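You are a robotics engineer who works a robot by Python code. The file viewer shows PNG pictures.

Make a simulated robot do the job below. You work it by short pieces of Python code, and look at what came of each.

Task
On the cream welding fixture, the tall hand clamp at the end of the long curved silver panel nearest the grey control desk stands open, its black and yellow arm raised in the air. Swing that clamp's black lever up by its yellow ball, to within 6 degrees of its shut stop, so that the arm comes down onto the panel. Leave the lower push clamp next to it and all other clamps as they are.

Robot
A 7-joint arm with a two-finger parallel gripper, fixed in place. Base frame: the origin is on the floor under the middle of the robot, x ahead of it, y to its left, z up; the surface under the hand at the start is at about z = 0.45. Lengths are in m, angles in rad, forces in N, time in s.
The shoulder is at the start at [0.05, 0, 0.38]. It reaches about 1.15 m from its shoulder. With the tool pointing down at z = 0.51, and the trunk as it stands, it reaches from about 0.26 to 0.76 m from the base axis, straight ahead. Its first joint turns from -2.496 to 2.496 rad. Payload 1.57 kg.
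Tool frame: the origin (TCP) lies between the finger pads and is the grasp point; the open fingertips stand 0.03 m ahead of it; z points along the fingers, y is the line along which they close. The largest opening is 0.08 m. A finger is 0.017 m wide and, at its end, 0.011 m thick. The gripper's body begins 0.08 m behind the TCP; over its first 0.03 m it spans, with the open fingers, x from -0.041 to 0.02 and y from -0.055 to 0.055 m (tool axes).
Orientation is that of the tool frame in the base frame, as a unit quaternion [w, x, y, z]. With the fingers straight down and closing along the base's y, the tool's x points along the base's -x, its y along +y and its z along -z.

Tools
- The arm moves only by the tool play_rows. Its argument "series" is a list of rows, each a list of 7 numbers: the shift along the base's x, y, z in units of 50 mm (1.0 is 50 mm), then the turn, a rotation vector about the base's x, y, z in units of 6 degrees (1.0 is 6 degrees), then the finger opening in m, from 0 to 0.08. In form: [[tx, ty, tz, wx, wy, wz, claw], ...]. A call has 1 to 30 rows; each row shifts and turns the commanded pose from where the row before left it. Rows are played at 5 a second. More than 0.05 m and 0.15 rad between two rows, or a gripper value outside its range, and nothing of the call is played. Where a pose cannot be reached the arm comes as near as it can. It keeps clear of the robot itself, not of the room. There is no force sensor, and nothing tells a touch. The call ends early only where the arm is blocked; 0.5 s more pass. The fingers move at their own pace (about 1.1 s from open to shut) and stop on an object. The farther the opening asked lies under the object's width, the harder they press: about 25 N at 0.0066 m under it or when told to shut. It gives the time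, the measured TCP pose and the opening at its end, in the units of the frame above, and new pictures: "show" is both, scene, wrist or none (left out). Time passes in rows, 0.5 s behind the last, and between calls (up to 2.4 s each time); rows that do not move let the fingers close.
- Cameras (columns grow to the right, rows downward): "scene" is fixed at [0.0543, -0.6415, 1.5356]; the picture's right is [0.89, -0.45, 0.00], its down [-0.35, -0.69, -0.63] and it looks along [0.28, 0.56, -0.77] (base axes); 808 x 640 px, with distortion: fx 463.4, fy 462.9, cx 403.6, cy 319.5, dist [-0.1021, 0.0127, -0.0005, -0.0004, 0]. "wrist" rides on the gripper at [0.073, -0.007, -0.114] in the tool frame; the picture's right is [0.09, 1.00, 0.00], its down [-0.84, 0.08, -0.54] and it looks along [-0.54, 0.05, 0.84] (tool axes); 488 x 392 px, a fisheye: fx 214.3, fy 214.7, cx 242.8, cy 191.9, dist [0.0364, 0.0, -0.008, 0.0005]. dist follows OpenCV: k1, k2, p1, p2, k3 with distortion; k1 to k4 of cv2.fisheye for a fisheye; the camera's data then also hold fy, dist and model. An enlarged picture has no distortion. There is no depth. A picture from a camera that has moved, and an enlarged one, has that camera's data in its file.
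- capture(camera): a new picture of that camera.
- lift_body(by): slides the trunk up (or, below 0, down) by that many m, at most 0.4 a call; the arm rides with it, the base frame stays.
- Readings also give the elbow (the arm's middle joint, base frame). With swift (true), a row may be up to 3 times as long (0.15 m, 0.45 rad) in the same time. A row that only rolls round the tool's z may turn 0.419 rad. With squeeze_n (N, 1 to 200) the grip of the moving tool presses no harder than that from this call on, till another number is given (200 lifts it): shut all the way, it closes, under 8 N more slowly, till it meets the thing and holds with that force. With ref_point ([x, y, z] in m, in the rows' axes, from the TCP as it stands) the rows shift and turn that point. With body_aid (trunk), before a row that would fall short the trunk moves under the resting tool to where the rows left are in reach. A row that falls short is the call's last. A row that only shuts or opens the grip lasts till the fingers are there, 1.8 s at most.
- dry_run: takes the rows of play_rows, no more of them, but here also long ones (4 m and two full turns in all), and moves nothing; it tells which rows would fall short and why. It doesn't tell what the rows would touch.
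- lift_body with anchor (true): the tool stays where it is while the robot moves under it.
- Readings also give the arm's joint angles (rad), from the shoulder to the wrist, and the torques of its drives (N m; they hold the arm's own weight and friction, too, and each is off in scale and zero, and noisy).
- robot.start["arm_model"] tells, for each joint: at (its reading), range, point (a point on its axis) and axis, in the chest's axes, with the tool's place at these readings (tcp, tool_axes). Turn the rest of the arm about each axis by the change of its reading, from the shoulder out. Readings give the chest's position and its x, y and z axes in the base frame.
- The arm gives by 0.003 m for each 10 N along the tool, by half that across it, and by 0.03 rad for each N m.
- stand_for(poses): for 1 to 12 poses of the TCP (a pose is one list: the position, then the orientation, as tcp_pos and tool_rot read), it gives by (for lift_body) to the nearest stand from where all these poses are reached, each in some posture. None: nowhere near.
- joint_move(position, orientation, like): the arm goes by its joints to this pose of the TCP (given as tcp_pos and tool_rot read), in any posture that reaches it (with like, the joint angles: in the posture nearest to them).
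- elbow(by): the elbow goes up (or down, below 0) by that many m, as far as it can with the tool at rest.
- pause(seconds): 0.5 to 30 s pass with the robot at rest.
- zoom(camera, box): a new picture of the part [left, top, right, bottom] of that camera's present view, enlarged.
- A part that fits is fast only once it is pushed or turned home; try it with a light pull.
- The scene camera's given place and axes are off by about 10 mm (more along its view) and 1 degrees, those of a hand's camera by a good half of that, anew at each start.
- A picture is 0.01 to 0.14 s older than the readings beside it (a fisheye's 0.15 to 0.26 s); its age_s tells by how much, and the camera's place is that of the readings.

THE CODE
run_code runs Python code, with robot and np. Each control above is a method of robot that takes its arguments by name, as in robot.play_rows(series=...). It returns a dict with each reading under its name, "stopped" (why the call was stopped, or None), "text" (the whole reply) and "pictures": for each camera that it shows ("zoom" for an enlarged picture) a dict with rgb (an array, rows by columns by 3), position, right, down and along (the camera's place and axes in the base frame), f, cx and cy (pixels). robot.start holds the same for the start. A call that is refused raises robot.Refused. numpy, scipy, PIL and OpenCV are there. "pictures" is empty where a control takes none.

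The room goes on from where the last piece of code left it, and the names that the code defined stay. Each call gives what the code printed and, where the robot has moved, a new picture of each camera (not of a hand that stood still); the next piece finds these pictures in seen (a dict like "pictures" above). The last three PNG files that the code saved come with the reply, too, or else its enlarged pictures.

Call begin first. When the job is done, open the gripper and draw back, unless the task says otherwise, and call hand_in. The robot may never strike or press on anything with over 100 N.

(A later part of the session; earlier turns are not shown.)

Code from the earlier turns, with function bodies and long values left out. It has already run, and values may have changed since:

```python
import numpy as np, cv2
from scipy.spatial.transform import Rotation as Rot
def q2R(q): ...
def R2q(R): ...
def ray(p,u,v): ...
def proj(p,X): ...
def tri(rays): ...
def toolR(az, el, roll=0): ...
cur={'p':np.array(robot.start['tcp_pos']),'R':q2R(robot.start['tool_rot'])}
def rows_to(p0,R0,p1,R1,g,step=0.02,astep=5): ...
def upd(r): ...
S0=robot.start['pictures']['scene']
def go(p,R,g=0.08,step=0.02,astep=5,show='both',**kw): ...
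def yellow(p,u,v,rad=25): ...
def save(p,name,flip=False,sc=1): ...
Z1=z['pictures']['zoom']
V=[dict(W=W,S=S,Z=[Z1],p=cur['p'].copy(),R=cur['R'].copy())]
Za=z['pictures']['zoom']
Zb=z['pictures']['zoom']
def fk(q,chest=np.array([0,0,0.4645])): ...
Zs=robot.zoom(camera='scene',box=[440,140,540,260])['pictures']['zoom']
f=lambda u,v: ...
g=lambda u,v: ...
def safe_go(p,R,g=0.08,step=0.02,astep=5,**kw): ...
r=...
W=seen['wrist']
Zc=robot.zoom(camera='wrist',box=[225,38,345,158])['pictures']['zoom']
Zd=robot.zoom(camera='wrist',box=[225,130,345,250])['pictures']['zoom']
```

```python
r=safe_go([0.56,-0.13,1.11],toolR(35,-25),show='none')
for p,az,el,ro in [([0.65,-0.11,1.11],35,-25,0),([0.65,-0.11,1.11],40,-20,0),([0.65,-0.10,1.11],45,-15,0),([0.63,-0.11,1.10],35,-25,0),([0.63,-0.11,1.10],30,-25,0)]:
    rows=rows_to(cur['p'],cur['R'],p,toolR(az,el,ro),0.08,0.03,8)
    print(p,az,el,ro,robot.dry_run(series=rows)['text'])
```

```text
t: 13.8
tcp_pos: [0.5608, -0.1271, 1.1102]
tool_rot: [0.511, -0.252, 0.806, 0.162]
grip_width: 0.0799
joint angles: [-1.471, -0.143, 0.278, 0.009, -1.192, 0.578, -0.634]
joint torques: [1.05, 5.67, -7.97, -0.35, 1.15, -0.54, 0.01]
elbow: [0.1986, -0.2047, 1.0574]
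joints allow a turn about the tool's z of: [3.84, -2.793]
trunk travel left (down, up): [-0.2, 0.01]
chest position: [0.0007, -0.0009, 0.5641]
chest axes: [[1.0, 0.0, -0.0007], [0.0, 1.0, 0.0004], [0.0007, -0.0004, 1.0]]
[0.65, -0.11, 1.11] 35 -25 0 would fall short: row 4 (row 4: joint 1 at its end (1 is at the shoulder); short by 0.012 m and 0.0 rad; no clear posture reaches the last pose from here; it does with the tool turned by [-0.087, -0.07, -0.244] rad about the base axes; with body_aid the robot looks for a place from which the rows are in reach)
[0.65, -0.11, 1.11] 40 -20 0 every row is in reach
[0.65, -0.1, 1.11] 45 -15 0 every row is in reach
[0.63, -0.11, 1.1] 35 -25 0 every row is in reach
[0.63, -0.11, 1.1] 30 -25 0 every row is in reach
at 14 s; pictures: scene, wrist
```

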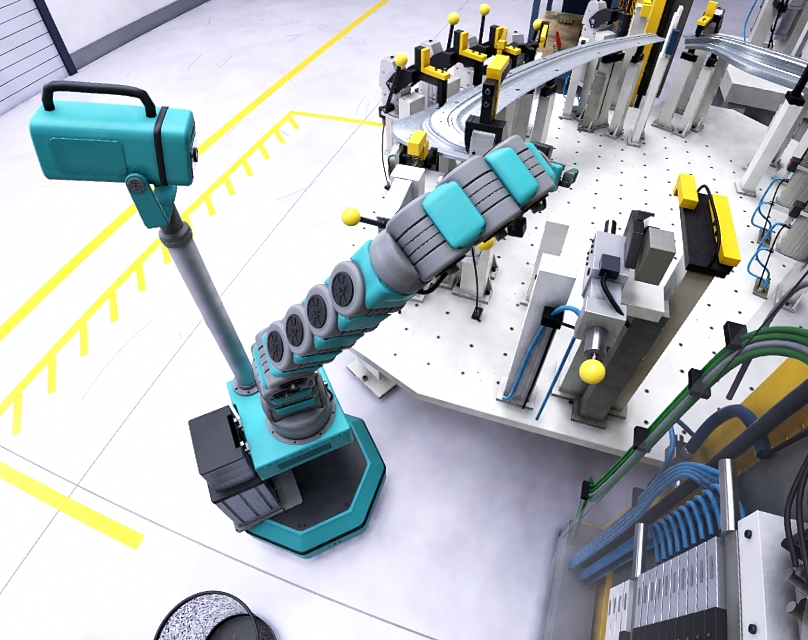

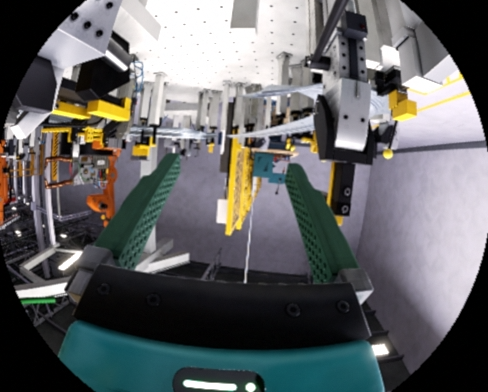

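```python
W=seen['wrist']
Ze=robot.zoom(camera='wrist',box=[285,10,385,130])['pictures']['zoom'];save(Ze,'a.png',False,1.5)
Zf=robot.zoom(camera='wrist',box=[285,110,395,230])['pictures']['zoom'];save(Zf,'b.png',False,1.5)
V.append(dict(W=W,Z=[Ze,Zf],p=cur['p'].copy(),R=cur['R'].copy()))
r=safe_go([0.63,-0.11,1.09],toolR(35,-27))
if r:
    robot.pause(seconds=0.5)
    W=robot.capture(camera='wrist')['pictures']['wrist']
    u,v=proj(W,[0.64,0.06,0.95]);print(u,v)
    Zg=robot.zoom(camera='wrist',box=[int(u-55),max(0,int(v-55)),int(u+55),int(v+55)])['pictures']['zoom'];save(Zg,'c.png',False,1.5)
    V.append(dict(W=W,Z=[Zg],p=cur['p'].copy(),R=cur['R'].copy()))
```

```text
t: 15.1
tcp_pos: [0.6298, -0.1112, 1.0904]
tool_rot: [0.501, -0.255, 0.813, 0.155]
grip_width: 0.0799
joint angles: [-2.0, -0.201, 0.18, 0.012, -1.693, 0.565, -0.588]
joint torques: [0.72, 10.12, -5.09, 2.83, 1.04, -0.64, -0.04]
elbow: [0.2674, -0.2001, 1.0425]
joints allow a turn about the tool's z of: [3.665, -2.618]
trunk travel left (down, up): [-0.2, 0.01]
chest position: [0.001, -0.0009, 0.5644]
chest axes: [[1.0, -0.0002, -0.0012], [0.0002, 1.0, 0.0005], [0.0012, -0.0005, 1.0]]
352.1289306259122 83.04415149657136
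at 16 s; pictures: scene, wrist, a.png, b.png, c.png
```

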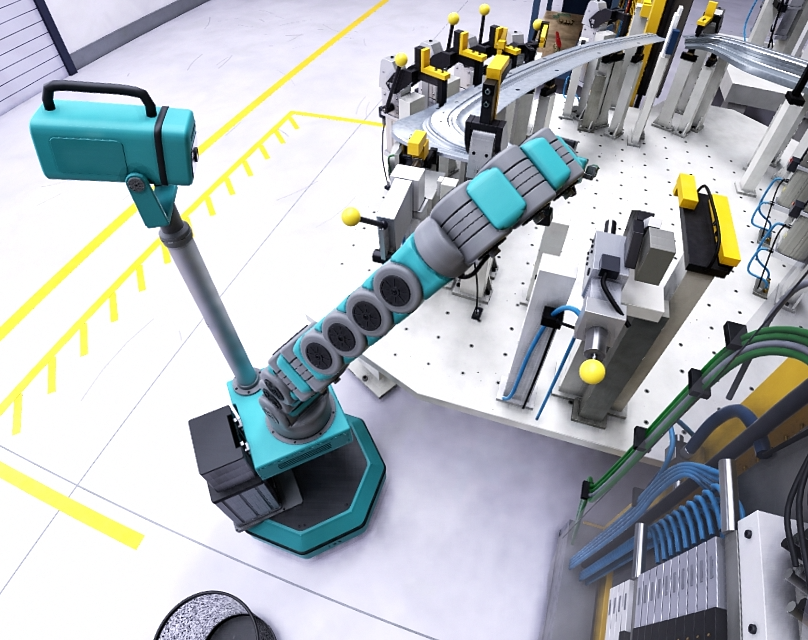

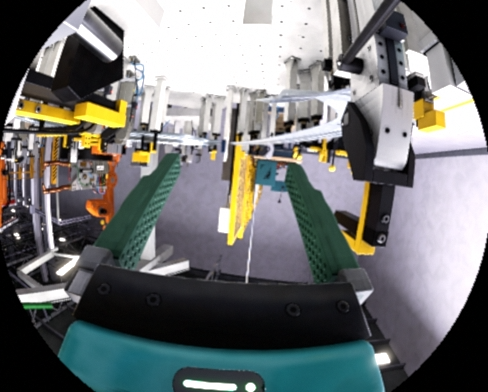

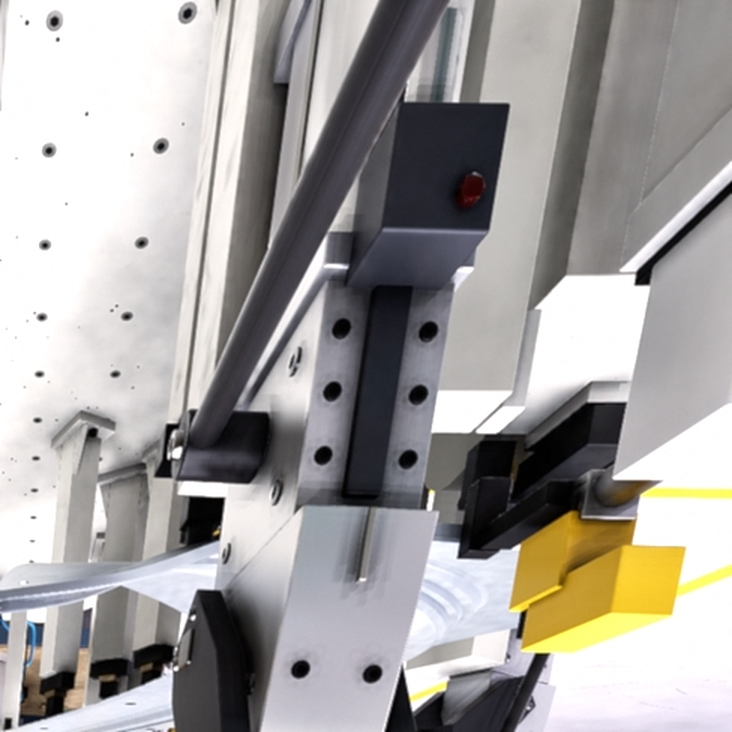

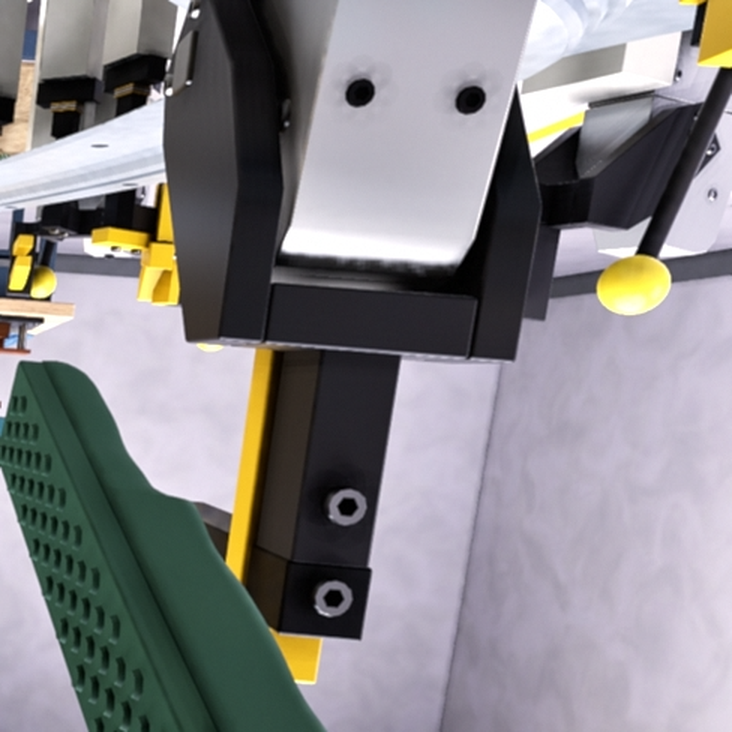

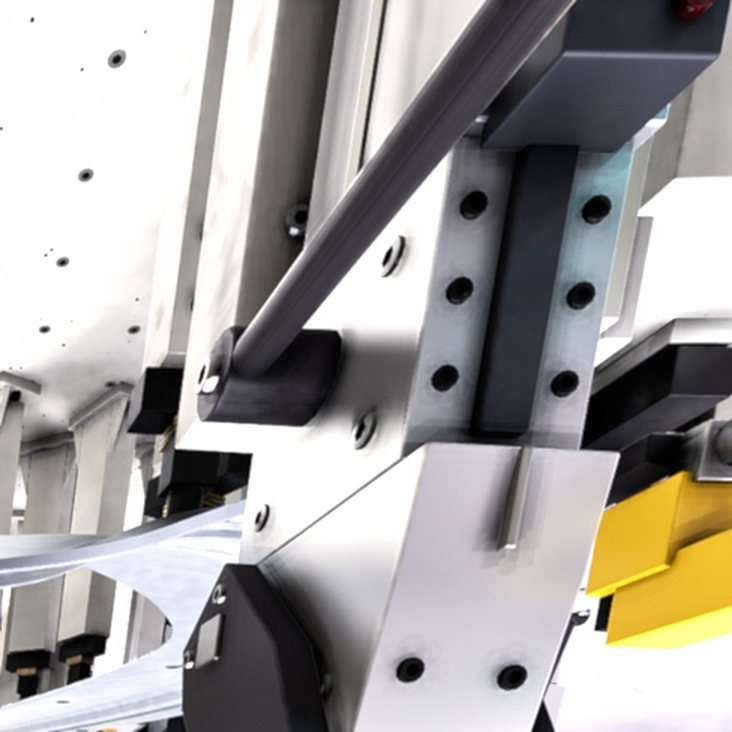

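```python
from scipy.optimize import least_squares
O=[] # name, pic, uv, viewidx(-1 scene)
def add(pic,vi,fn,**kw):
    for k,uv in kw.items(): O.append((k,pic,fn(*uv),vi))
idn=lambda u,v:(u,v)
add(Z1,0,g,hR=(243,166),hL=(212,161),r1=(235,254),r2=(232,279),r3=(230,304),s1=(240,54))
add(V[0]['W'],0,idn,ball=(235.8,200.8),push=(434.0,256.5))
add(Za,1,f,r3=(406,332),l3=(495,342),r2=(400,395),l2=(489,405),r1=(394,461),l1=(483,470),hR=(380,694),hL=(459,701))
add(Zb,1,f,s1=(390,531),s2=(383,605))
add(V[1]['W'],1,idn,ball=(246.6,142.7),push=(423.1,182.2))
add(Zc,2,f,r3=(333,454),l3=(408,460),r2=(330,505),l2=(405,512),r1=(326,559),l1=(402,565),hub=(207,533))
add(Zd,2,f,hR=(355,210),hL=(440,216),s1=(374,545),s2=(369,626))
add(V[2]['W'],2,idn,ball=yellow(V[2]['W'],279,62)[:2])
add(Ze,3,f,r3=(342,328),l3=(428,330),r2=(333,391),l2=(418,393),r1=(323,455),l1=(408,458),hR=(300,669),hL=(372,674),hub=(174,446),sa=(294,361),sb=(275,492),sc=(226,552))
add(Zf,3,f,s1=(346,507),s2=(333,598),far=(634,285))
add(Zg,4,f,r3=(474,205),l3=(596,208),r2=(459,290),l2=(580,295),r1=(445,377),l1=(565,383),hR=(410,669),hL=(512,677),hub=(203,377),sa=(391,256),sb=(363,430),sc=(261,517))
add(Zs,-1,idn,hL=(317,76),hR=(383,90),l1=(295,243),l2=(290,288),l3=(286,330),r1=(366,259),r2=(360,303),r3=(354,345),hub=(492,272),ball=(369,540),sa=(387,326),sb=(401,229),sc=(437,159))
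add(S0,-1,idn,push=(350.4,216.3),far=yellow(S0,401,60)[:2])
def corr(pic,uv,vi,x):
    o,d=ray(pic,*uv)
    if vi<0: return o+x[6:9],Rot.from_rotvec(x[9:12]).apply(d)
    R=V[vi]['R'];e=x[12+6*vi:18+6*vi]
    return o+R@x[0:3]+e[:3],Rot.from_rotvec(R@x[3:6]+e[3:]).apply(d)
def BA():
    names=sorted({o[0] for o in O});nv=len(V);n0=12+6*nv
    x0=np.zeros(n0)
    P0=[tri([corr(p,uv,vi,x0) for k,p,uv,vi in O if k==n])[0] for n in names]
    def res(x):
        out=[x[0:3]/0.005,x[3:6]/0.01,x[6:9]/0.01,x[9:12]/0.017]
        for i in range(nv): out+= [x[12+6*i:15+6*i]/0.0006,x[15+6*i:18+6*i]/0.002]
        for k,p,uv,vi in O:
            o,d=corr(p,uv,vi,x);X=x[n0+3*names.index(k):][:3];w=(X-o)/np.linalg.norm(X-o)
            out.append(np.cross(w,d)/(0.0005 if vi<0 else 0.0015))
        return np.concatenate(out)
    s=least_squares(res,np.concatenate([x0,*P0]),x_scale=0.01)
    P={n:s.x[n0+3*i:n0+3*i+3] for i,n in enumerate(names)}
    print('cost',s.cost,'wrist',s.x[:3],np.degrees(s.x[3:6]),'scene',s.x[6:9],np.degrees(s.x[9:12]))
    cov=np.linalg.inv(s.jac.T@s.jac);sd=np.sqrt(np.diag(cov));print('sd',sd[:12],'ball',sd[n0+3*names.index('ball'):][:3])
    return s.x,P
xc,P=BA()
for k,v in P.items():print(k,v)
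dl=sum(P['l%d'%i]-P['r%d'%i] for i in(1,2,3))+P['hL']-P['hR'];print(dl/4,np.degrees(np.arctan2(dl[1],dl[0]))-90)
d=P['sc']-P['sb'];print(d,np.degrees(np.arctan2(d[1],d[0])))
d=P['hub']-P['ball'];print(d,np.linalg.norm(d),np.degrees(np.arctan2(d[1],d[0])))
```

```text
cost 13.111645716656776 wrist [0.0038 0.0051 0.0031] [ 0.123   0.1032 -0.324 ] scene [-0.0005  0.0023 -0.0062] [0.835  0.513  0.5596]
sd [0.0037 0.0033 0.0031 0.0056 0.0037 0.0035 0.0046 0.0051 0.0052 0.0054
 0.0045 0.0047] ball [0.003  0.0033 0.0042]
ball [ 0.5102 -0.0622  0.9121]
far [0.7    0.7134 0.9809]
hL [0.5785 0.1052 1.0042]
hR [0.5969 0.0841 1.0042]
hub [0.6732 0.0871 0.892 ]
l1 [0.5794 0.1085 0.9229]
l2 [0.5796 0.1086 0.8998]
l3 [0.5796 0.1084 0.8777]
push [0.2864 0.1011 0.94  ]
r1 [0.6006 0.0846 0.923 ]
r2 [0.6007 0.0848 0.9   ]
r3 [0.6006 0.0845 0.878 ]
s1 [0.5908 0.0983 1.1134]
s2 [0.5899 0.0973 1.1394]
sa [0.6206 0.0889 0.8787]
sb [0.6212 0.09   0.9278]
sc [0.6651 0.1283 0.9283]
[-0.0204  0.0232 -0.0002] 41.35436682067379
[0.0439 0.0383 0.0005] 41.11502549164155
[ 0.1629  0.1493 -0.0201] 0.22193687573933682 42.506484573038364
at 16 s; pictures: none, as the robot has not moved
```

```python
AZ=41.2
fv=np.array([np.cos(np.radians(AZ)),np.sin(np.radians(AZ)),0]);lv=np.array([-fv[1],fv[0],0]);zv=np.array([0,0,1.])
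B0=P['ball'].copy();H=P['hub']+lv*((B0-P['hub'])@lv);L=np.linalg.norm(B0-H);th0=np.degrees(np.arcsin((B0-H)[2]/L));print(H,L,th0)
def arc(th): t=np.radians(th);return H+L*(-np.cos(t)*fv+np.sin(t)*zv)
r=safe_go([0.55,-0.13,1.10],toolR(36,-23),show='none')
if r: r=safe_go([0.43,-0.14,1.0],toolR(AZ,-20),show='none')
r=robot.elbow(by=0.15);upd(r);print(r['text'])
```

```text
[0.6765 0.0833 0.892 ] 0.22187965217282604 5.191500758505398
t: 17.7
tcp_pos: [0.5504, -0.1307, 1.1013]
tool_rot: [0.522, -0.258, 0.794, 0.173]
grip_width: 0.0799
joint angles: [-1.751, -0.29, 0.209, 0.171, -1.489, 0.578, -0.258]
joint torques: [0.47, 9.67, -4.22, 1.27, 0.45, -0.84, -0.03]
elbow: [0.2295, -0.2869, 1.0003]
joints allow a turn about the tool's z of: [3.665, -2.793]
trunk travel left (down, up): [-0.2, 0.01]
chest position: [0.0008, -0.0002, 0.5644]
chest axes: [[1.0, 0.0, -0.0008], [0.0, 1.0, 0.0009], [0.0008, -0.0009, 1.0]]
t: 20.5
tcp_pos: [0.4277, -0.1424, 0.9986]
tool_rot: [0.539, -0.289, 0.765, 0.201]
grip_width: 0.0799
joint angles: [-1.049, -0.375, 0.49, 0.307, -1.283, 0.531, -0.197]
joint torques: [0.17, 5.66, -3.2, 0.82, 0.3, -0.8, -0.05]
elbow: [0.1201, -0.3502, 0.8883]
joints allow a turn about the tool's z of: [4.363, -2.793]
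trunk travel left (down, up): [-0.2, 0.01]
chest position: [0.001, -0.0011, 0.5426]
chest axes: [[1.0, 0.0, 0.0001], [0.0, 1.0, 0.0013], [-0.0001, -0.0013, 1.0]]
t: 24.4
tcp_pos: [0.4281, -0.1414, 0.9992]
tool_rot: [0.539, -0.29, 0.765, 0.2]
grip_width: 0.0799
joint angles: [0.599, -0.023, 0.293, 0.321, 0.595, 0.529, -1.26]
joint torques: [0.39, -8.33, -3.14, -3.97, 1.81, -0.39, -0.01]
elbow: [0.042, -0.1805, 1.0367]
trunk travel left (down, up): [-0.178, 0.032]
chest position: [0.0001, -0.0008, 0.5443]
chest axes: [[1.0, 0.0001, 0.0001], [-0.0001, 1.0, 0.0001], [-0.0001, -0.0001, 1.0]]
at 24 s; pictures: scene, wrist
```

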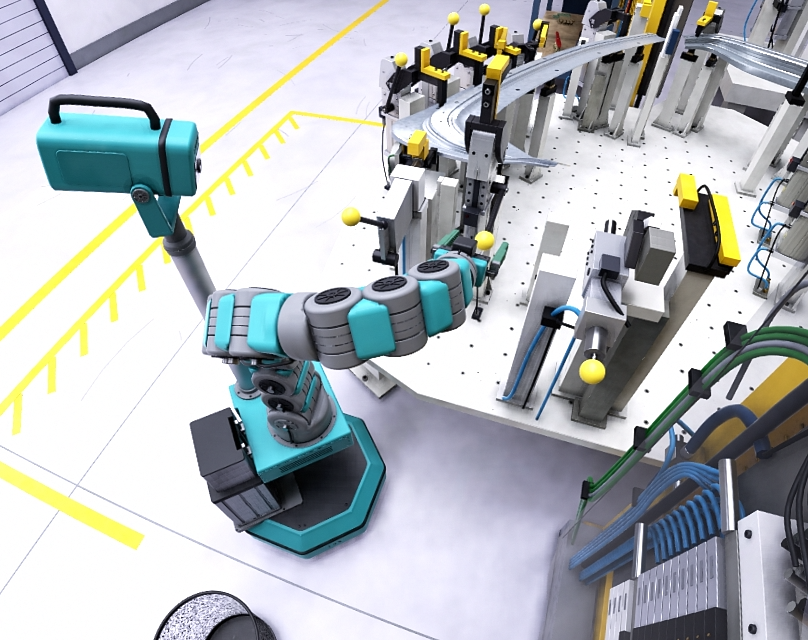

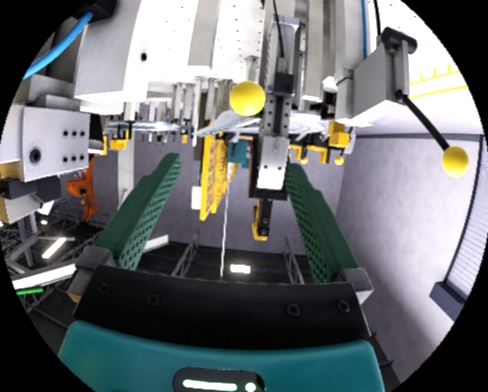

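```python
def path_rows(poses,g,p0=None,R0=None):
    p0=cur['p'] if p0 is None else p0;R0=cur['R'] if R0 is None else R0;rows=[]
    for p,R in poses:
        rows.append([*map(float,(p-p0)/0.05),*map(float,np.degrees(Rot.from_matrix(R@R0.T).as_rotvec())/6),float(g)]);p0,R0=p,R
    return rows
for e0,e1 in [(-20,-20),(-10,-20),(-10,-30),(-20,-30),(-15,-10)]:
    R0=toolR(AZ,e0);poses=[(B0-0.08*R0[:,2],R0),(B0,R0)]
    ths=np.arange(10,131,5)
    for t in ths: poses.append((arc(t),toolR(AZ,e0+(e1-e0)*min(1,(t-5)/100))))
    print(e0,e1,robot.dry_run(series=path_rows(poses,0.08))['text'])
W=seen['wrist'];V.append(dict(W=W,p=cur['p'].copy(),R=cur['R'].copy()))
add(W,5,idn,ball=yellow(W,247,98)[:2],push=yellow(W,455,161)[:2])
xc,P=BA();print(P['ball'],P['hub'])
```

```text
-20 -20 would fall short: row 21, 22, 23, 24, 25, 26, 27 (row 21: the arm can't take that pose from this posture; short by 0.01 m and 0.0 rad; no clear posture reaches the last pose from here; it does with the tool turned by [0.175, -0.192, 0.0] rad about the base axes; with body_aid the robot looks for a place from which the rows are in reach)
-10 -20 would fall short: row 21, 22, 23, 24, 25, 26, 27 (row 21: the arm can't take that pose from this posture; short by 0.007 m and 0.0 rad; no clear posture reaches the last pose from here; it does with the tool turned by [0.175, -0.192, 0.0] rad about the base axes; with body_aid the robot looks for a place from which the rows are in reach)
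-10 -30 would fall short: row 18, 19, 20, 21, 22, 23, 24, 25, 26, 27 (row 18: the arm can't take that pose from this posture; short by 0.015 m and 0.017 rad; no clear posture reaches the last pose from here; it does with the tool turned by [0.349, -0.401, 0.0] rad about the base axes; with body_aid the robot looks for a place from which the rows are in reach)
-20 -30 would fall short: row 17, 18, 19, 20, 21, 22, 23, 24, 25, 26, 27 (row 17: the arm can't take that pose from this posture; short by 0.015 m and 0.0 rad; no clear posture reaches the last pose from here; it does with the tool turned by [0.349, -0.401, 0.0] rad about the base axes; with body_aid the robot looks for a place from which the rows are in reach)
-15 -10 every row is in reach
cost 14.242248667863514 wrist [0.0028 0.0056 0.0043] [ 0.1498  0.081  -0.3706] scene [-0.0001  0.0037 -0.0061] [0.8152 0.4724 0.5534]
sd [0.0032 0.003  0.0026 0.0053 0.0036 0.0034 0.0045 0.005  0.0049 0.0053
 0.0042 0.0047] ball [0.0026 0.003  0.0035]
[ 0.5112 -0.0609  0.9121] [0.6744 0.0886 0.892 ]
at 24 s; pictures: scene, wrist
```

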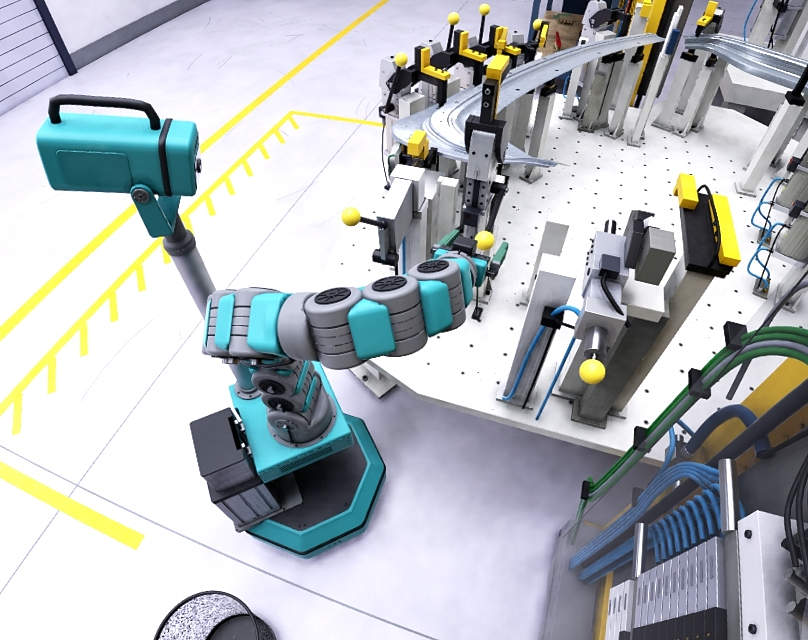

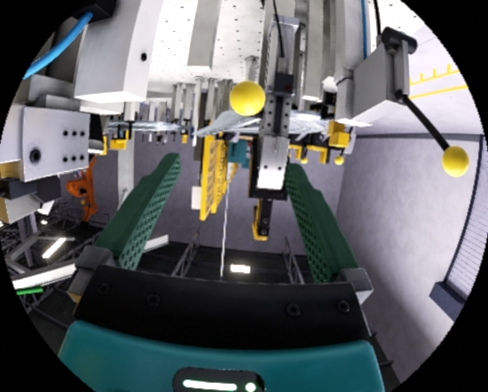

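```python
p=cur['p'].copy()
def look(tag):
    robot.pause(seconds=0.5)
    W=robot.capture(camera='wrist')['pictures']['wrist']
    V.append(dict(W=W,p=cur['p'].copy(),R=cur['R'].copy()));vi=len(V)-1
    save(W,tag+'.png',False,1.5)
    for n in('ball','push'):
        u,v=proj(W,P[n]);print(n,u,v)
    return W,vi
for ro in (90,-90):
    print(ro,robot.dry_run(series=rows_to(cur['p'],cur['R'],p,toolR(AZ,-20,ro),0.08,0.02,8))['text'])
```

```text
90 every row is in reach
-90 every row is in reach
at 24 s; pictures: scene, wrist
```

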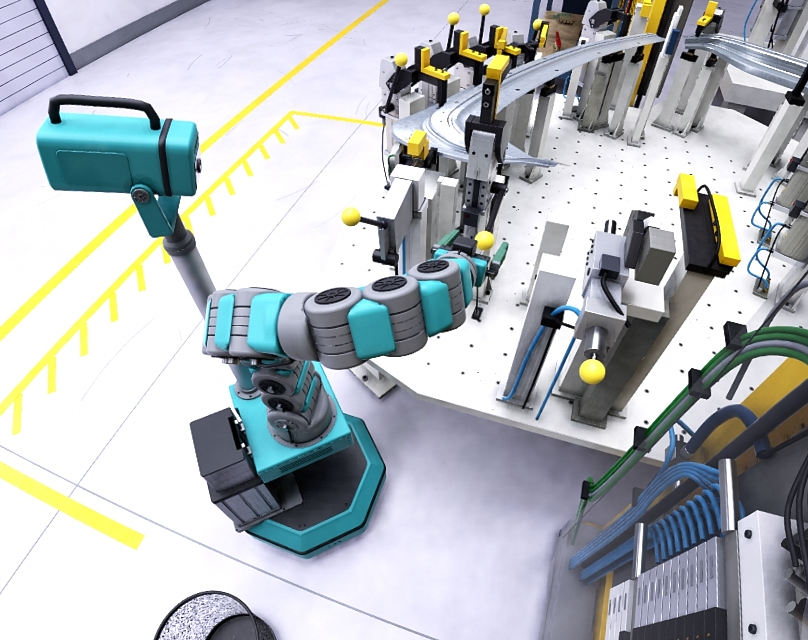

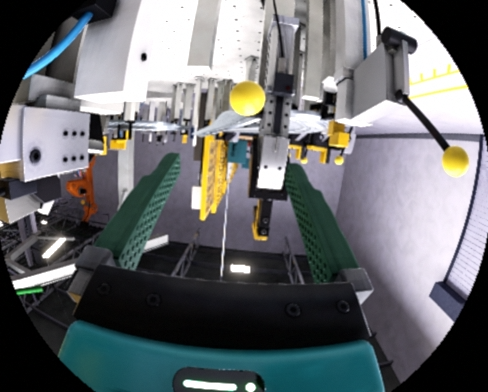

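```python
Rg=toolR(AZ,-15);pp=P['ball']-0.10*Rg[:,2];print(pp)
r=safe_go(pp,toolR(AZ,-15,80),astep=8,show='none');Wa,va=look('a')
r=safe_go(pp,toolR(AZ,-15,-80),astep=8,show='none');Wb,vb=look('b')
r=safe_go(pp,toolR(AZ,-15,0),astep=8,show='none');Wc,vc=look('c')
```

```text
[ 0.4385 -0.1245  0.938 ]
t: 27.7
tcp_pos: [0.4384, -0.1242, 0.9382]
tool_rot: [0.299, 0.265, 0.748, 0.529]
grip_width: 0.0799
joint angles: [0.852, -0.028, 0.225, 0.435, 0.86, 0.494, -0.215]
joint torques: [0.88, -8.67, -0.66, -3.94, 1.89, -0.08, 0.02]
elbow: [0.0502, -0.1578, 1.034]
joints allow a turn about the tool's z of: [3.316, -3.316]
trunk travel left (down, up): [-0.187, 0.023]
chest position: [0.0005, 0.0003, 0.5513]
chest axes: [[1.0, 0.0, 0.0002], [0.0, 1.0, 0.0001], [-0.0002, -0.0001, 1.0]]
ball 242.30550001329172 139.79532766341933
push 346.7583053005455 -109.54232561254443
t: 32.8
tcp_pos: [0.4388, -0.124, 0.9365]
tool_rot: [-0.571, 0.692, -0.391, 0.205]
grip_width: 0.0799
joint angles: [0.389, -0.086, 0.539, 0.396, 0.093, 0.398, -2.578]
joint torques: [0.51, -7.58, -3.69, -2.28, 1.49, -0.5, 0.05]
elbow: [0.0232, -0.23, 0.9623]
joints allow a turn about the tool's z of: [6.109, -0.524]
trunk travel left (down, up): [-0.187, 0.023]
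chest position: [0.0004, 0.0001, 0.5517]
chest axes: [[1.0, 0.0, 0.0004], [0.0, 1.0, 0.0003], [-0.0004, -0.0003, 1.0]]
ball 241.4815970482956 138.88935974426258
push 249.0575061693241 321.320398153671
t: 35.8
tcp_pos: [0.4393, -0.1244, 0.938]
tool_rot: [0.573, -0.277, 0.741, 0.216]
grip_width: 0.0799
joint angles: [0.648, -0.045, 0.38, 0.422, 0.541, 0.436, -1.445]
joint torques: [0.15, -8.97, -2.64, -3.45, 1.78, -0.24, -0.04]
elbow: [0.0281, -0.1984, 1.0011]
joints allow a turn about the tool's z of: [4.712, -1.92]
trunk travel left (down, up): [-0.187, 0.023]
chest position: [0.0005, 0.0002, 0.5517]
chest axes: [[1.0, 0.0, 0.0002], [0.0, 1.0, 0.0002], [-0.0002, -0.0002, 1.0]]
ball 243.34786493509839 138.06193305764978
push 457.65884845260695 200.50435927019913
at 36 s; pictures: scene, wrist, a.png, b.png, c.png
```

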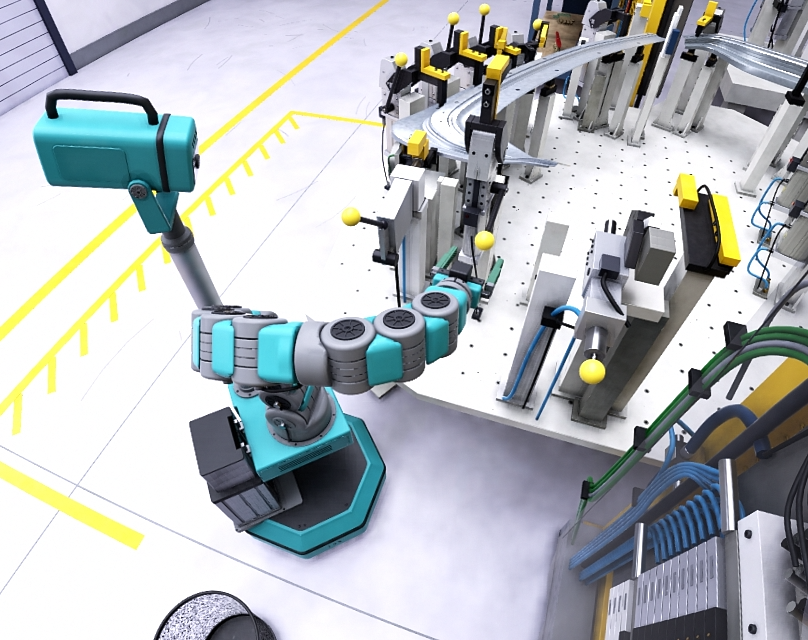

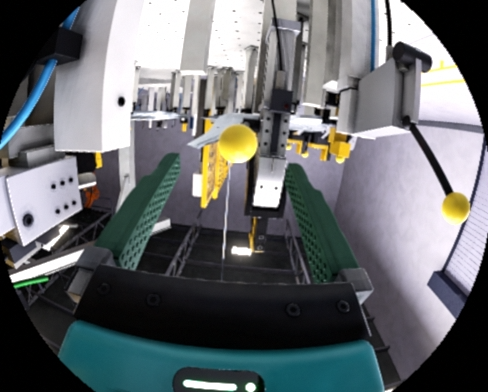

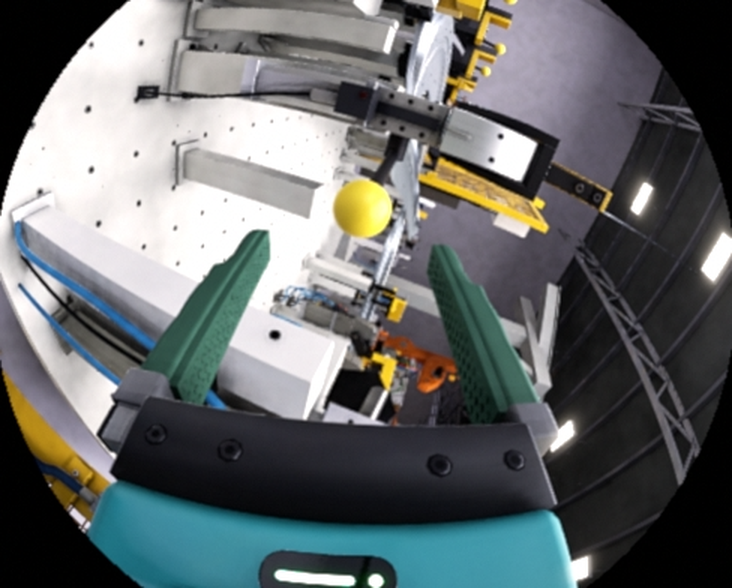

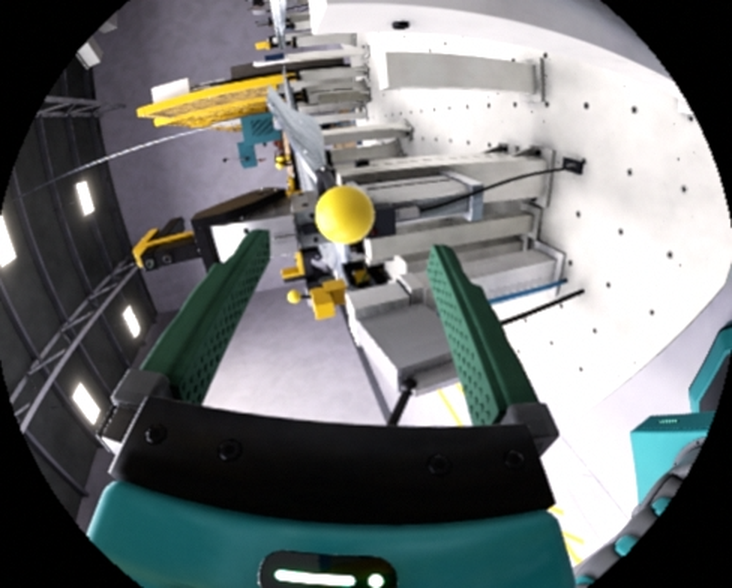

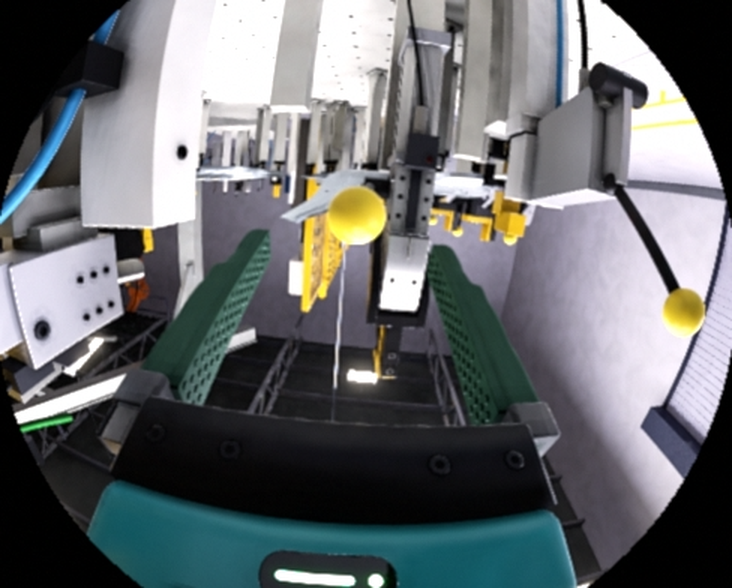

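```python
from scipy import ndimage as ndi
def ballfit(p,u,v,r0,dbg=None):
    im=p['rgb'].astype(float);y=(im[...,0]+im[...,1])/2-im[...,2]
    for it in range(2):
        pts=[]
        for a in np.linspace(0,2*np.pi,90,endpoint=False):
            rr=np.arange(0.65*r0,1.4*r0,0.2);s=ndi.map_coordinates(y,[v+rr*np.sin(a),u+rr*np.cos(a)],order=1)
            gr=-np.gradient(ndi.gaussian_filter1d(s,3));i=gr.argmax()
            if gr[i]>1.5: pts.append((u+rr[i]*np.cos(a),v+rr[i]*np.sin(a)))
        D=np.array([ray(p,*q)[1] for q in pts]);best=None;rng=np.random.default_rng(0)
        for _ in range(300):
            n=np.linalg.lstsq(D[rng.choice(len(D),3,replace=False)],np.ones(3),rcond=None)[0];nn=np.linalg.norm(n)
            if nn<=1: continue
            inl=np.abs(np.arccos(np.clip(D@n/nn,-1,1))-np.arccos(1/nn))<max(0.6,r0*0.015)/p['f']
            if best is None or inl.sum()>best.sum(): best=inl
        n=np.linalg.lstsq(D[best],np.ones(best.sum()),rcond=None)[0];nn=np.linalg.norm(n);al=np.arccos(1/nn)
        u,v=proj(p,p['position']+n/nn);r0=np.mean(np.hypot(*(np.array(pts)[best]-[u,v]).T))
    return (u,v),0.02/np.sin(al),int(best.sum())
O[:]=[o for o in O if not(o[0]=='ball' and o[3]>=0)]
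fits={}
for vi,(u,v,r0) in {0:(236,201,14),1:(246,143,15),2:(279,62,16),5:(247,98,17),va:(241,138,20),vb:(230,142,20),vc:(238,143,20)}.items():
    fits[vi]=ballfit(V[vi]['W'],u,v,r0);print(vi,fits[vi]);add(V[vi]['W'],vi,idn,ball=fits[vi][0])
add(Wc,vc,idn,push=ballfit(Wc,455,207,14)[0])
add(Wa,va,f,hR=(493,158),hL=(499,136))
add(Wb,vb,idn,far=yellow(Wb,196,198)[:2])
xc,P=BA();print(P['ball'],P['hub'])
for vi in fits:
    o,d=corr(V[vi]['W'],fits[vi][0],vi,xc);print(vi,np.linalg.norm(P['ball']-o),fits[vi][1])
```

```text
0 ((np.float64(235.7778410439092), np.float64(201.31393901329682)), np.float64(0.3090603327047862), 76)
1 ((np.float64(246.69580695528148), np.float64(142.77712620657846)), np.float64(0.29903999059954506), 90)
2 ((np.float64(278.65183629685976), np.float64(62.62318313536778)), np.float64(0.2877940544383896), 90)
5 ((np.float64(247.09838696102764), np.float64(98.45701939964285)), np.float64(0.24989588001475374), 90)
6 ((np.float64(241.47978675638285), np.float64(138.73504345750655)), np.float64(0.2235783397101882), 90)
7 ((np.float64(228.90956258291544), np.float64(142.99595218079446)), np.float64(0.22140566945338888), 85)
8 ((np.float64(237.23071103662946), np.float64(143.88482638128096)), np.float64(0.22058033595717222), 63)
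cost 29.750756983030673 wrist [-0.0001  0.0067  0.0007] [-0.2328 -0.0998 -0.1693] scene [-0.0016  0.0008 -0.005 ] [1.1392 0.4274 0.7225]
sd [0.0007 0.0006 0.0021 0.0024 0.0021 0.0031 0.0034 0.004  0.0038 0.0044
 0.0036 0.003 ] ball [0.0014 0.0012 0.0008]
[ 0.5075 -0.0604  0.9184] [0.6705 0.0903 0.8984]
0 0.3057792808456311 0.3090603327047862
1 0.2971791253947456 0.29903999059954506
2 0.28289224868300167 0.2877940544383896
5 0.2494079383803313 0.24989588001475374
6 0.22136387208303998 0.2235783397101882
7 0.22221506474001262 0.22140566945338888
8 0.22157273926728321 0.22058033595717222
at 36 s; pictures: none, as the robot has not moved
```

```python
dl=sum(P['l%d'%i]-P['r%d'%i] for i in(1,2,3))+P['hL']-P['hR'];a1=np.degrees(np.arctan2(dl[1],dl[0]))-90
d=P['sc']-P['sb'];a2=np.degrees(np.arctan2(d[1],d[0]));print(a1,a2)
AZ=(a1+a2)/2
fv=np.array([np.cos(np.radians(AZ)),np.sin(np.radians(AZ)),0]);lv=np.array([-fv[1],fv[0],0])
B0=P['ball'].copy();H=P['hub']+lv*((B0-P['hub'])@lv);L=np.linalg.norm(B0-H);th0=np.degrees(np.arcsin((B0-H)[2]/L));print(H,L,th0,(B0-P['hub'])@lv)
Rg=toolR(AZ,-15)
r=safe_go(B0-0.05*Rg[:,2],Rg,step=0.012,show='none')
r=safe_go(B0,Rg,step=0.008,show='none')
def ballnow(guess=None):
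    r=robot.pause(seconds=0.5);upd(r)
    W=robot.capture(camera='wrist')['pictures']['wrist'];R=cur['R']
    X=cur['p'] if guess is None else guess
    u,v=proj(W,X-R@xc[:3]);r0=214*0.02/np.linalg.norm(X-W['position'])
    uv,dist,n=ballfit(W,u,v,r0)
    o,d=ray(W,*uv);o=o+R@xc[:3];d=Rot.from_rotvec(R@xc[3:6]).apply(d)
    Bm=o+d*dist;rel=Bm-H
    print('uv',np.round(uv,1),'dist %.4f'%dist,'n',n,'ball',Bm,'in tool mm',1000*R.T@(Bm-cur['p']),'theta %.1f'%np.degrees(np.arctan2(rel[2],-rel@fv)),'rad %.4f'%np.hypot(rel[2],rel@fv),'lat %.4f'%(rel@lv))
    return Bm
Bm=ballnow()
```

```text
41.66036053824564 41.2617641223003
[0.6738 0.0865 0.8984] 0.22286351543601665 5.132083523413534 -0.005002738611864873
t: 37.6
tcp_pos: [0.4714, -0.091, 0.9307]
tool_rot: [0.567, -0.283, 0.744, 0.211]
grip_width: 0.0799
joint angles: [0.567, -0.045, 0.36, 0.443, 0.571, 0.387, -1.477]
joint torques: [0.68, -8.91, -1.58, -3.27, 1.57, -0.28, 0.01]
elbow: [0.0548, -0.1903, 1.0157]
joints allow a turn about the tool's z of: [4.712, -1.92]
trunk travel left (down, up): [-0.196, 0.014]
chest position: [0.0007, -0.0004, 0.5625]
chest axes: [[1.0, 0.0, 0.0001], [0.0, 1.0, 0.0001], [-0.0001, -0.0001, 1.0]]
t: 39.4
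tcp_pos: [0.5093, -0.061, 0.9202]
tool_rot: [0.57, -0.278, 0.742, 0.219]
grip_width: 0.0799
joint angles: [0.454, -0.038, 0.354, 0.454, 0.607, 0.34, -1.487]
joint torques: [1.17, -8.82, -1.99, -3.94, 1.45, 0.0, -0.04]
elbow: [0.0864, -0.1875, 1.0115]
joints allow a turn about the tool's z of: [4.712, -1.92]
trunk travel left (down, up): [-0.196, 0.014]
chest position: [0.0008, -0.0004, 0.5625]
chest axes: [[1.0, 0.0, -0.0001], [0.0, 1.0, 0.0], [0.0001, 0.0, 1.0]]
uv [230.8 187.2] dist 0.1332 n 46 ball [ 0.508  -0.0612  0.9172] in tool mm [3.3973 0.5872 0.12  ] theta 4.8 rad 0.2229 lat -0.0010
at 40 s; pictures: scene, wrist
```

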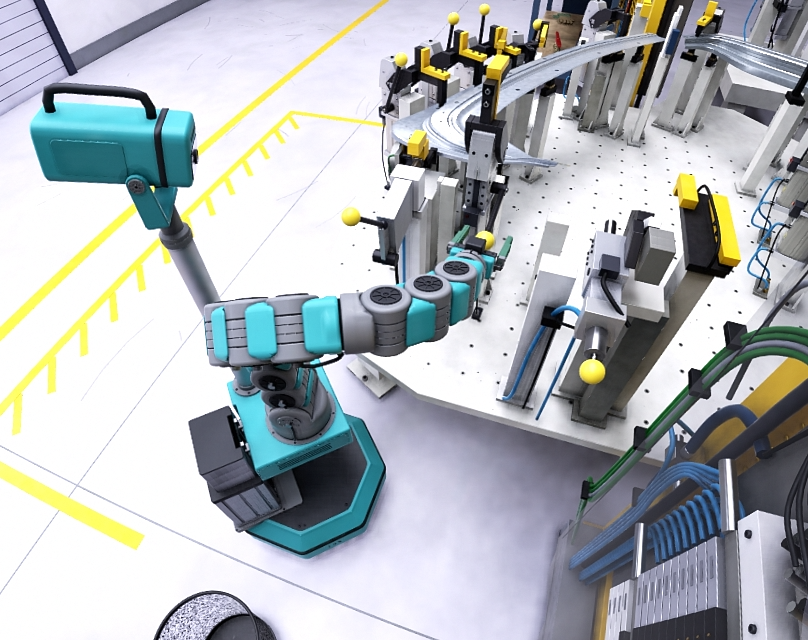

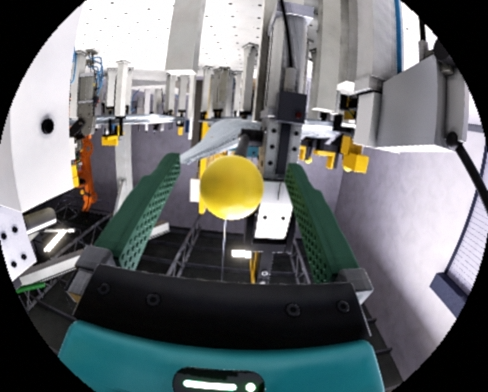

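```python
dp=cur['R']@np.array([0.003,0.0003,0])
r=robot.play_rows(series=[[*map(float,dp/0.05),0,0,0,0.08],[0,0,0,0,0,0,0.08],[0,0,0,0,0,0,0.05]],show='none');upd(r);print(r['text'])
Bm=ballnow()
r=robot.play_rows(series=[[0,0,0,0,0,0,0.0],[0,0,0,0,0,0,0.0]],show='none');upd(r);print(r['text'])
Bm=ballnow()
```

```text
t: 41.4
tcp_pos: [0.5082, -0.0615, 0.9167]
tool_rot: [0.571, -0.277, 0.741, 0.219]
grip_width: 0.0498
joint angles: [0.459, -0.038, 0.36, 0.456, 0.602, 0.339, -1.492]
joint torques: [0.64, -8.9, -1.95, -3.72, 1.55, -0.09, -0.03]
elbow: [0.0842, -0.1889, 1.0097]
joints allow a turn about the tool's z of: [4.712, -1.92]
trunk travel left (down, up): [-0.196, 0.014]
chest position: [0.0008, -0.0004, 0.5625]
chest axes: [[1.0, 0.0, -0.0001], [0.0, 1.0, 0.0], [0.0001, 0.0, 1.0]]
uv [230.2 190.9] dist 0.1347 n 45 ball [ 0.5072 -0.0616  0.9169] in tool mm [-0.003   0.5937 -0.8518] theta 4.7 rad 0.2237 lat -0.0007
t: 43.4
tcp_pos: [0.5081, -0.0615, 0.9171]
tool_rot: [0.571, -0.277, 0.741, 0.219]
grip_width: 0.0397
joint angles: [0.457, -0.038, 0.358, 0.456, 0.6, 0.339, -1.491]
joint torques: [0.93, -6.54, -2.89, -0.27, 1.04, -0.06, 0.03]
elbow: [0.0844, -0.1904, 1.0076]
joints allow a turn about the tool's z of: [4.712, -1.92]
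trunk travel left (down, up): [-0.196, 0.014]
chest position: [0.0007, -0.0004, 0.5625]
chest axes: [[1.0, 0.0, 0.0], [0.0, 1.0, 0.0], [0.0, 0.0, 1.0]]
uv [230.9 190.6] dist 0.1358 n 50 ball [ 0.5076 -0.0606  0.9174] in tool mm [-0.3726  1.0456  0.2165] theta 4.9 rad 0.2228 lat -0.0003
at 44 s; pictures: scene, wrist
```

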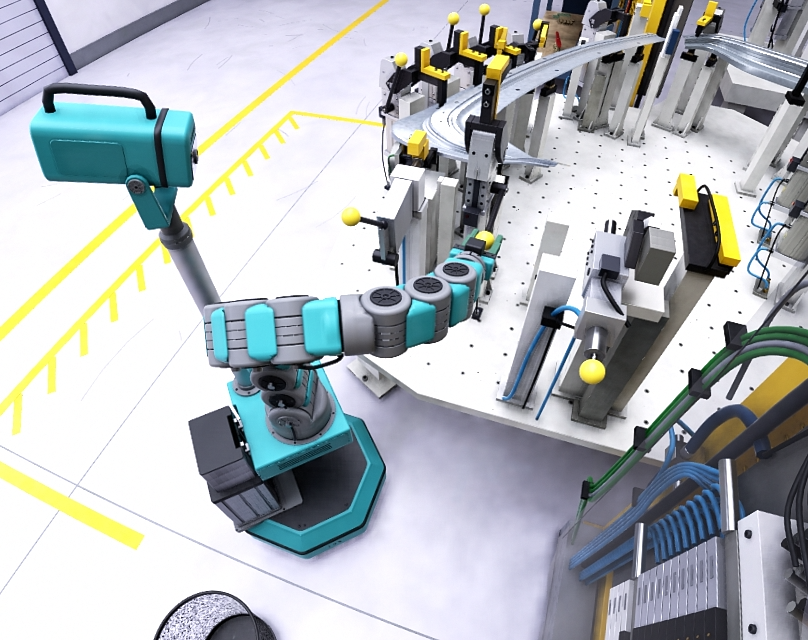

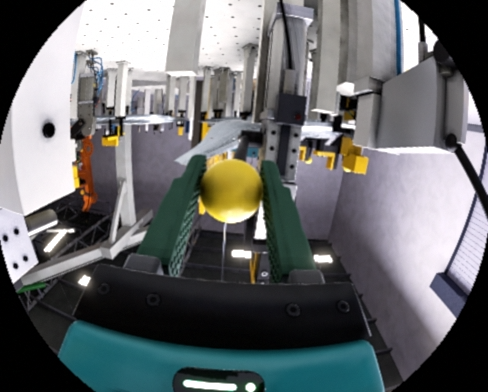

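```python
st={'th':4.9,'el':-15.}
def elf(t): return -15+ 7*np.clip((t-30)/70,0,1)
def swing(t1,dth=2.5,off=np.zeros(3),g=0.0):
    t0=st['th'];n=int(np.ceil(abs(t1-t0)/dth));ts=np.linspace(t0,t1,n+1)[1:]
    poses=[(arc(t)+off*(i+1)/n,toolR(AZ,elf(t))) for i,t in enumerate(ts)]
    rows=path_rows(poses,g,arc(t0),toolR(AZ,elf(t0)))
    t=robot.dry_run(series=rows)['text']
    if 'every row' not in t: print('NOT MOVED',t);return
    r=robot.play_rows(series=rows,show='none');upd(r);st['th']=t1
    print(r['text'],r['stopped']);print('tcp-arc mm f,l,z',1000*np.array([fv,lv,zv])@(cur['p']-arc(t1)))
    return ballnow()
Bm=swing(20)
```

```text
t: 45.7
tcp_pos: [0.5161, -0.0542, 0.9708]
tool_rot: [0.568, -0.279, 0.743, 0.218]
grip_width: 0.0397
joint angles: [0.386, -0.035, 0.298, 0.408, 0.654, 0.372, -1.365]
joint torques: [-0.92, -15.73, -1.69, -12.5, 3.46, -1.74, -0.14]
elbow: [0.0965, -0.1697, 1.0348]
joints allow a turn about the tool's z of: [4.538, -2.269]
trunk travel left (down, up): [-0.196, 0.014]
chest position: [0.0008, -0.0006, 0.5625]
chest axes: [[1.0, 0.0, -0.0003], [0.0, 1.0, 0.0004], [0.0003, -0.0004, 1.0]] None
tcp-arc mm f,l,z [-1.9413 -1.0495 -3.8513]
uv [230.9 189.6] dist 0.1355 n 53 ball [ 0.5165 -0.0537  0.9702] in tool mm [0.4909 0.1601 0.7815] theta 18.8 rad 0.2226 lat -0.0009
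at 46 s; pictures: scene, wrist
```

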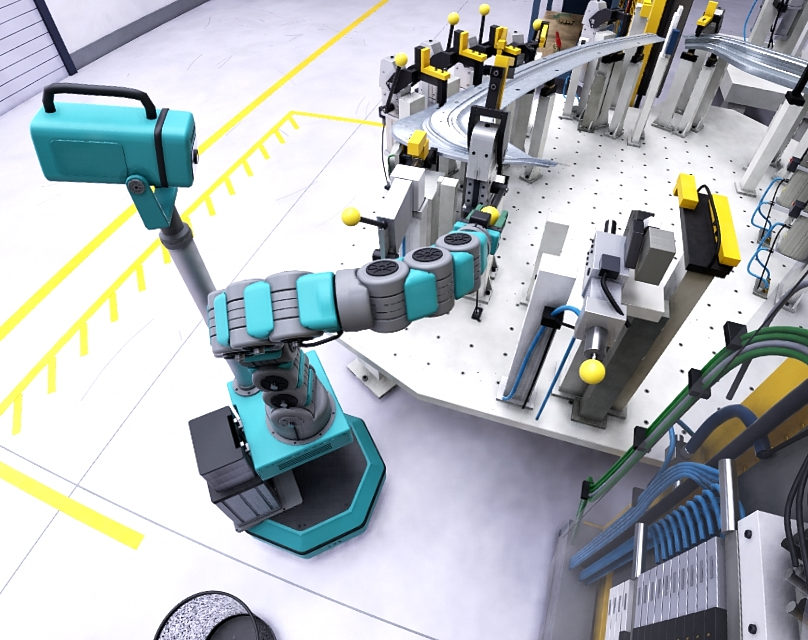

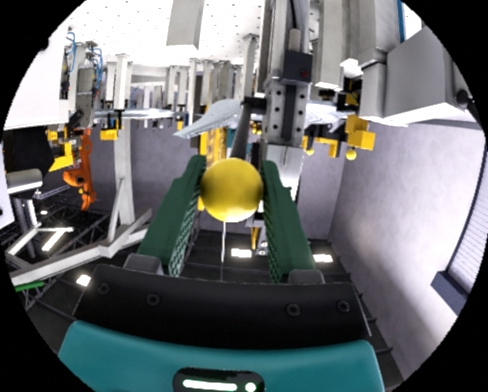

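```python
Bm=swing(35)
rel=cur['R'].T@(Bm-cur['p'])
if abs(rel[0])<0.003: Bm=swing(50)
```

```text
t: 47.8
tcp_pos: [0.5364, -0.0357, 1.024]
tool_rot: [0.572, -0.279, 0.74, 0.218]
grip_width: 0.0397
joint angles: [0.319, -0.019, 0.23, 0.356, 0.742, 0.396, -1.248]
joint torques: [-0.6, -13.62, -1.88, -10.66, 3.11, -1.14, 0.07]
elbow: [0.1203, -0.1459, 1.057]
joints allow a turn about the tool's z of: [4.363, -2.967]
trunk travel left (down, up): [-0.196, 0.014]
chest position: [0.0003, 0.0009, 0.5591]
chest axes: [[1.0, 0.0, -0.0005], [0.0, 1.0, 0.0002], [0.0005, -0.0002, 1.0]] None
tcp-arc mm f,l,z [-1.3434 -0.6263 -2.2568]
uv [230.9 189. ] dist 0.1343 n 45 ball [ 0.537  -0.0357  1.0221] in tool mm [1.7927 1.1291 0.7387] theta 34.0 rad 0.2212 lat -0.0010
t: 49.7
tcp_pos: [0.5654, -0.0095, 1.0681]
tool_rot: [0.581, -0.278, 0.731, 0.224]
grip_width: 0.0397
joint angles: [0.241, 0.005, 0.187, 0.311, 0.805, 0.4, -1.147]
joint torques: [-0.66, -6.95, -2.75, -4.42, 1.95, -0.77, 0.12]
elbow: [0.1507, -0.1297, 1.0707]
joints allow a turn about the tool's z of: [4.189, -2.967]
trunk travel left (down, up): [-0.196, 0.014]
chest position: [0.0001, 0.001, 0.5592]
chest axes: [[1.0, 0.0, -0.0002], [0.0, 1.0, 0.0], [0.0002, 0.0, 1.0]] None
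tcp-arc mm f,l,z [-1.5685 -0.1931 -1.0509]
uv [230.9 188.5] dist 0.1346 n 65 ball [ 0.5659 -0.0092  1.067 ] in tool mm [ 1.0682 -0.1678  0.7648] theta 49.4 rad 0.2219 lat -0.0003
at 50 s; pictures: scene, wrist
```

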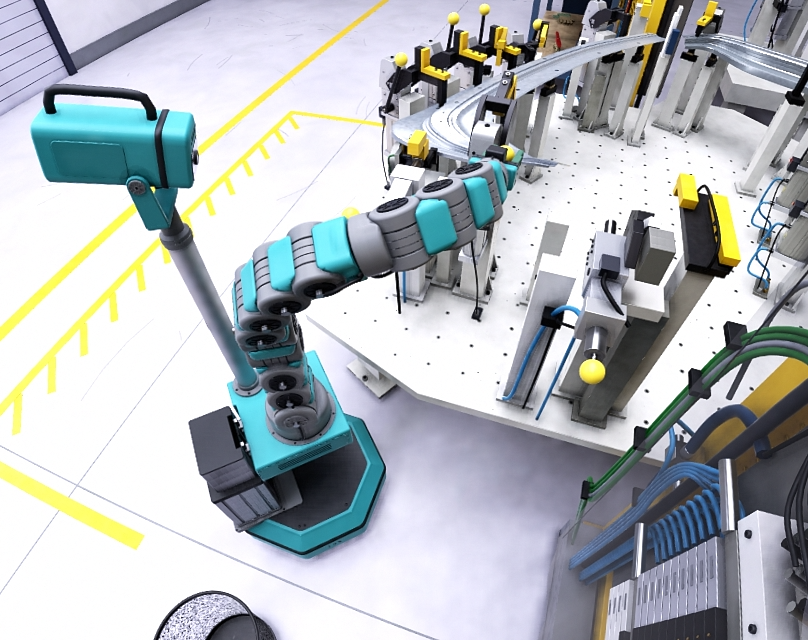

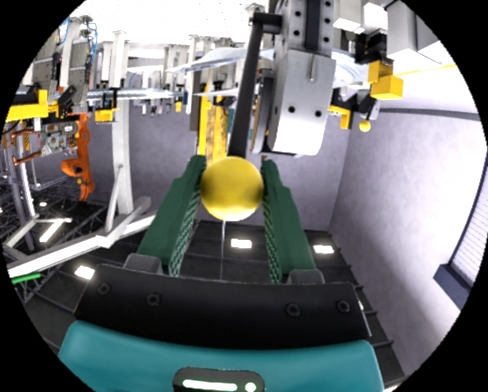

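```python
Bm=swing(65)
rel=cur['R'].T@(Bm-cur['p'])
if abs(rel[0])<0.0035: Bm=swing(80)
z=robot.zoom(camera='scene',box=[440,60,580,200])
```

```text
t: 51.8
tcp_pos: [0.6016, 0.0222, 1.0986]
tool_rot: [0.589, -0.274, 0.725, 0.227]
grip_width: 0.0397
joint angles: [0.176, 0.037, 0.143, 0.264, 0.855, 0.396, -1.049]
joint torques: [-0.41, -9.55, -2.19, -7.35, 1.99, -1.66, 0.06]
elbow: [0.1897, -0.1072, 1.0784]
joints allow a turn about the tool's z of: [4.189, -2.094]
trunk travel left (down, up): [-0.196, 0.014]
chest position: [0.0003, 0.0011, 0.5592]
chest axes: [[1.0, 0.0, -0.0005], [0.0, 1.0, -0.0001], [0.0005, 0.0001, 1.0]] None
tcp-arc mm f,l,z [-2.5188 -0.4054 -1.8105]
uv [231.  187.7] dist 0.1352 n 50 ball [0.6021 0.0233 1.0971] in tool mm [1.2532 0.4134 1.2332] theta 64.3 rad 0.2205 lat 0.0000
t: 53.9
tcp_pos: [0.6391, 0.056, 1.1172]
tool_rot: [0.601, -0.271, 0.715, 0.23]
grip_width: 0.0397
joint angles: [0.115, 0.068, 0.112, 0.229, 0.895, 0.38, -0.988]
joint torques: [-4.0, -3.67, -7.62, -9.93, 3.24, -4.85, -0.02]
elbow: [0.2259, -0.0889, 1.0758]
joints allow a turn about the tool's z of: [4.014, -2.094]
trunk travel left (down, up): [-0.196, 0.014]
chest position: [-0.0015, -0.0006, 0.5605]
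chest axes: [[1.0, -0.0004, 0.0008], [0.0004, 1.0, 0.0011], [-0.0008, -0.0011, 1.0]] None
tcp-arc mm f,l,z [-7.5231  0.0954 -0.7053]
uv [231.1 187. ] dist 0.1269 n 50 ball [0.6339 0.0512 1.1119] in tool mm [ 6.5887 -0.1581 -6.2258] theta 76.0 rad 0.2200 lat -0.0001
at 54 s; pictures: scene, wrist, 124_zoom.png
```

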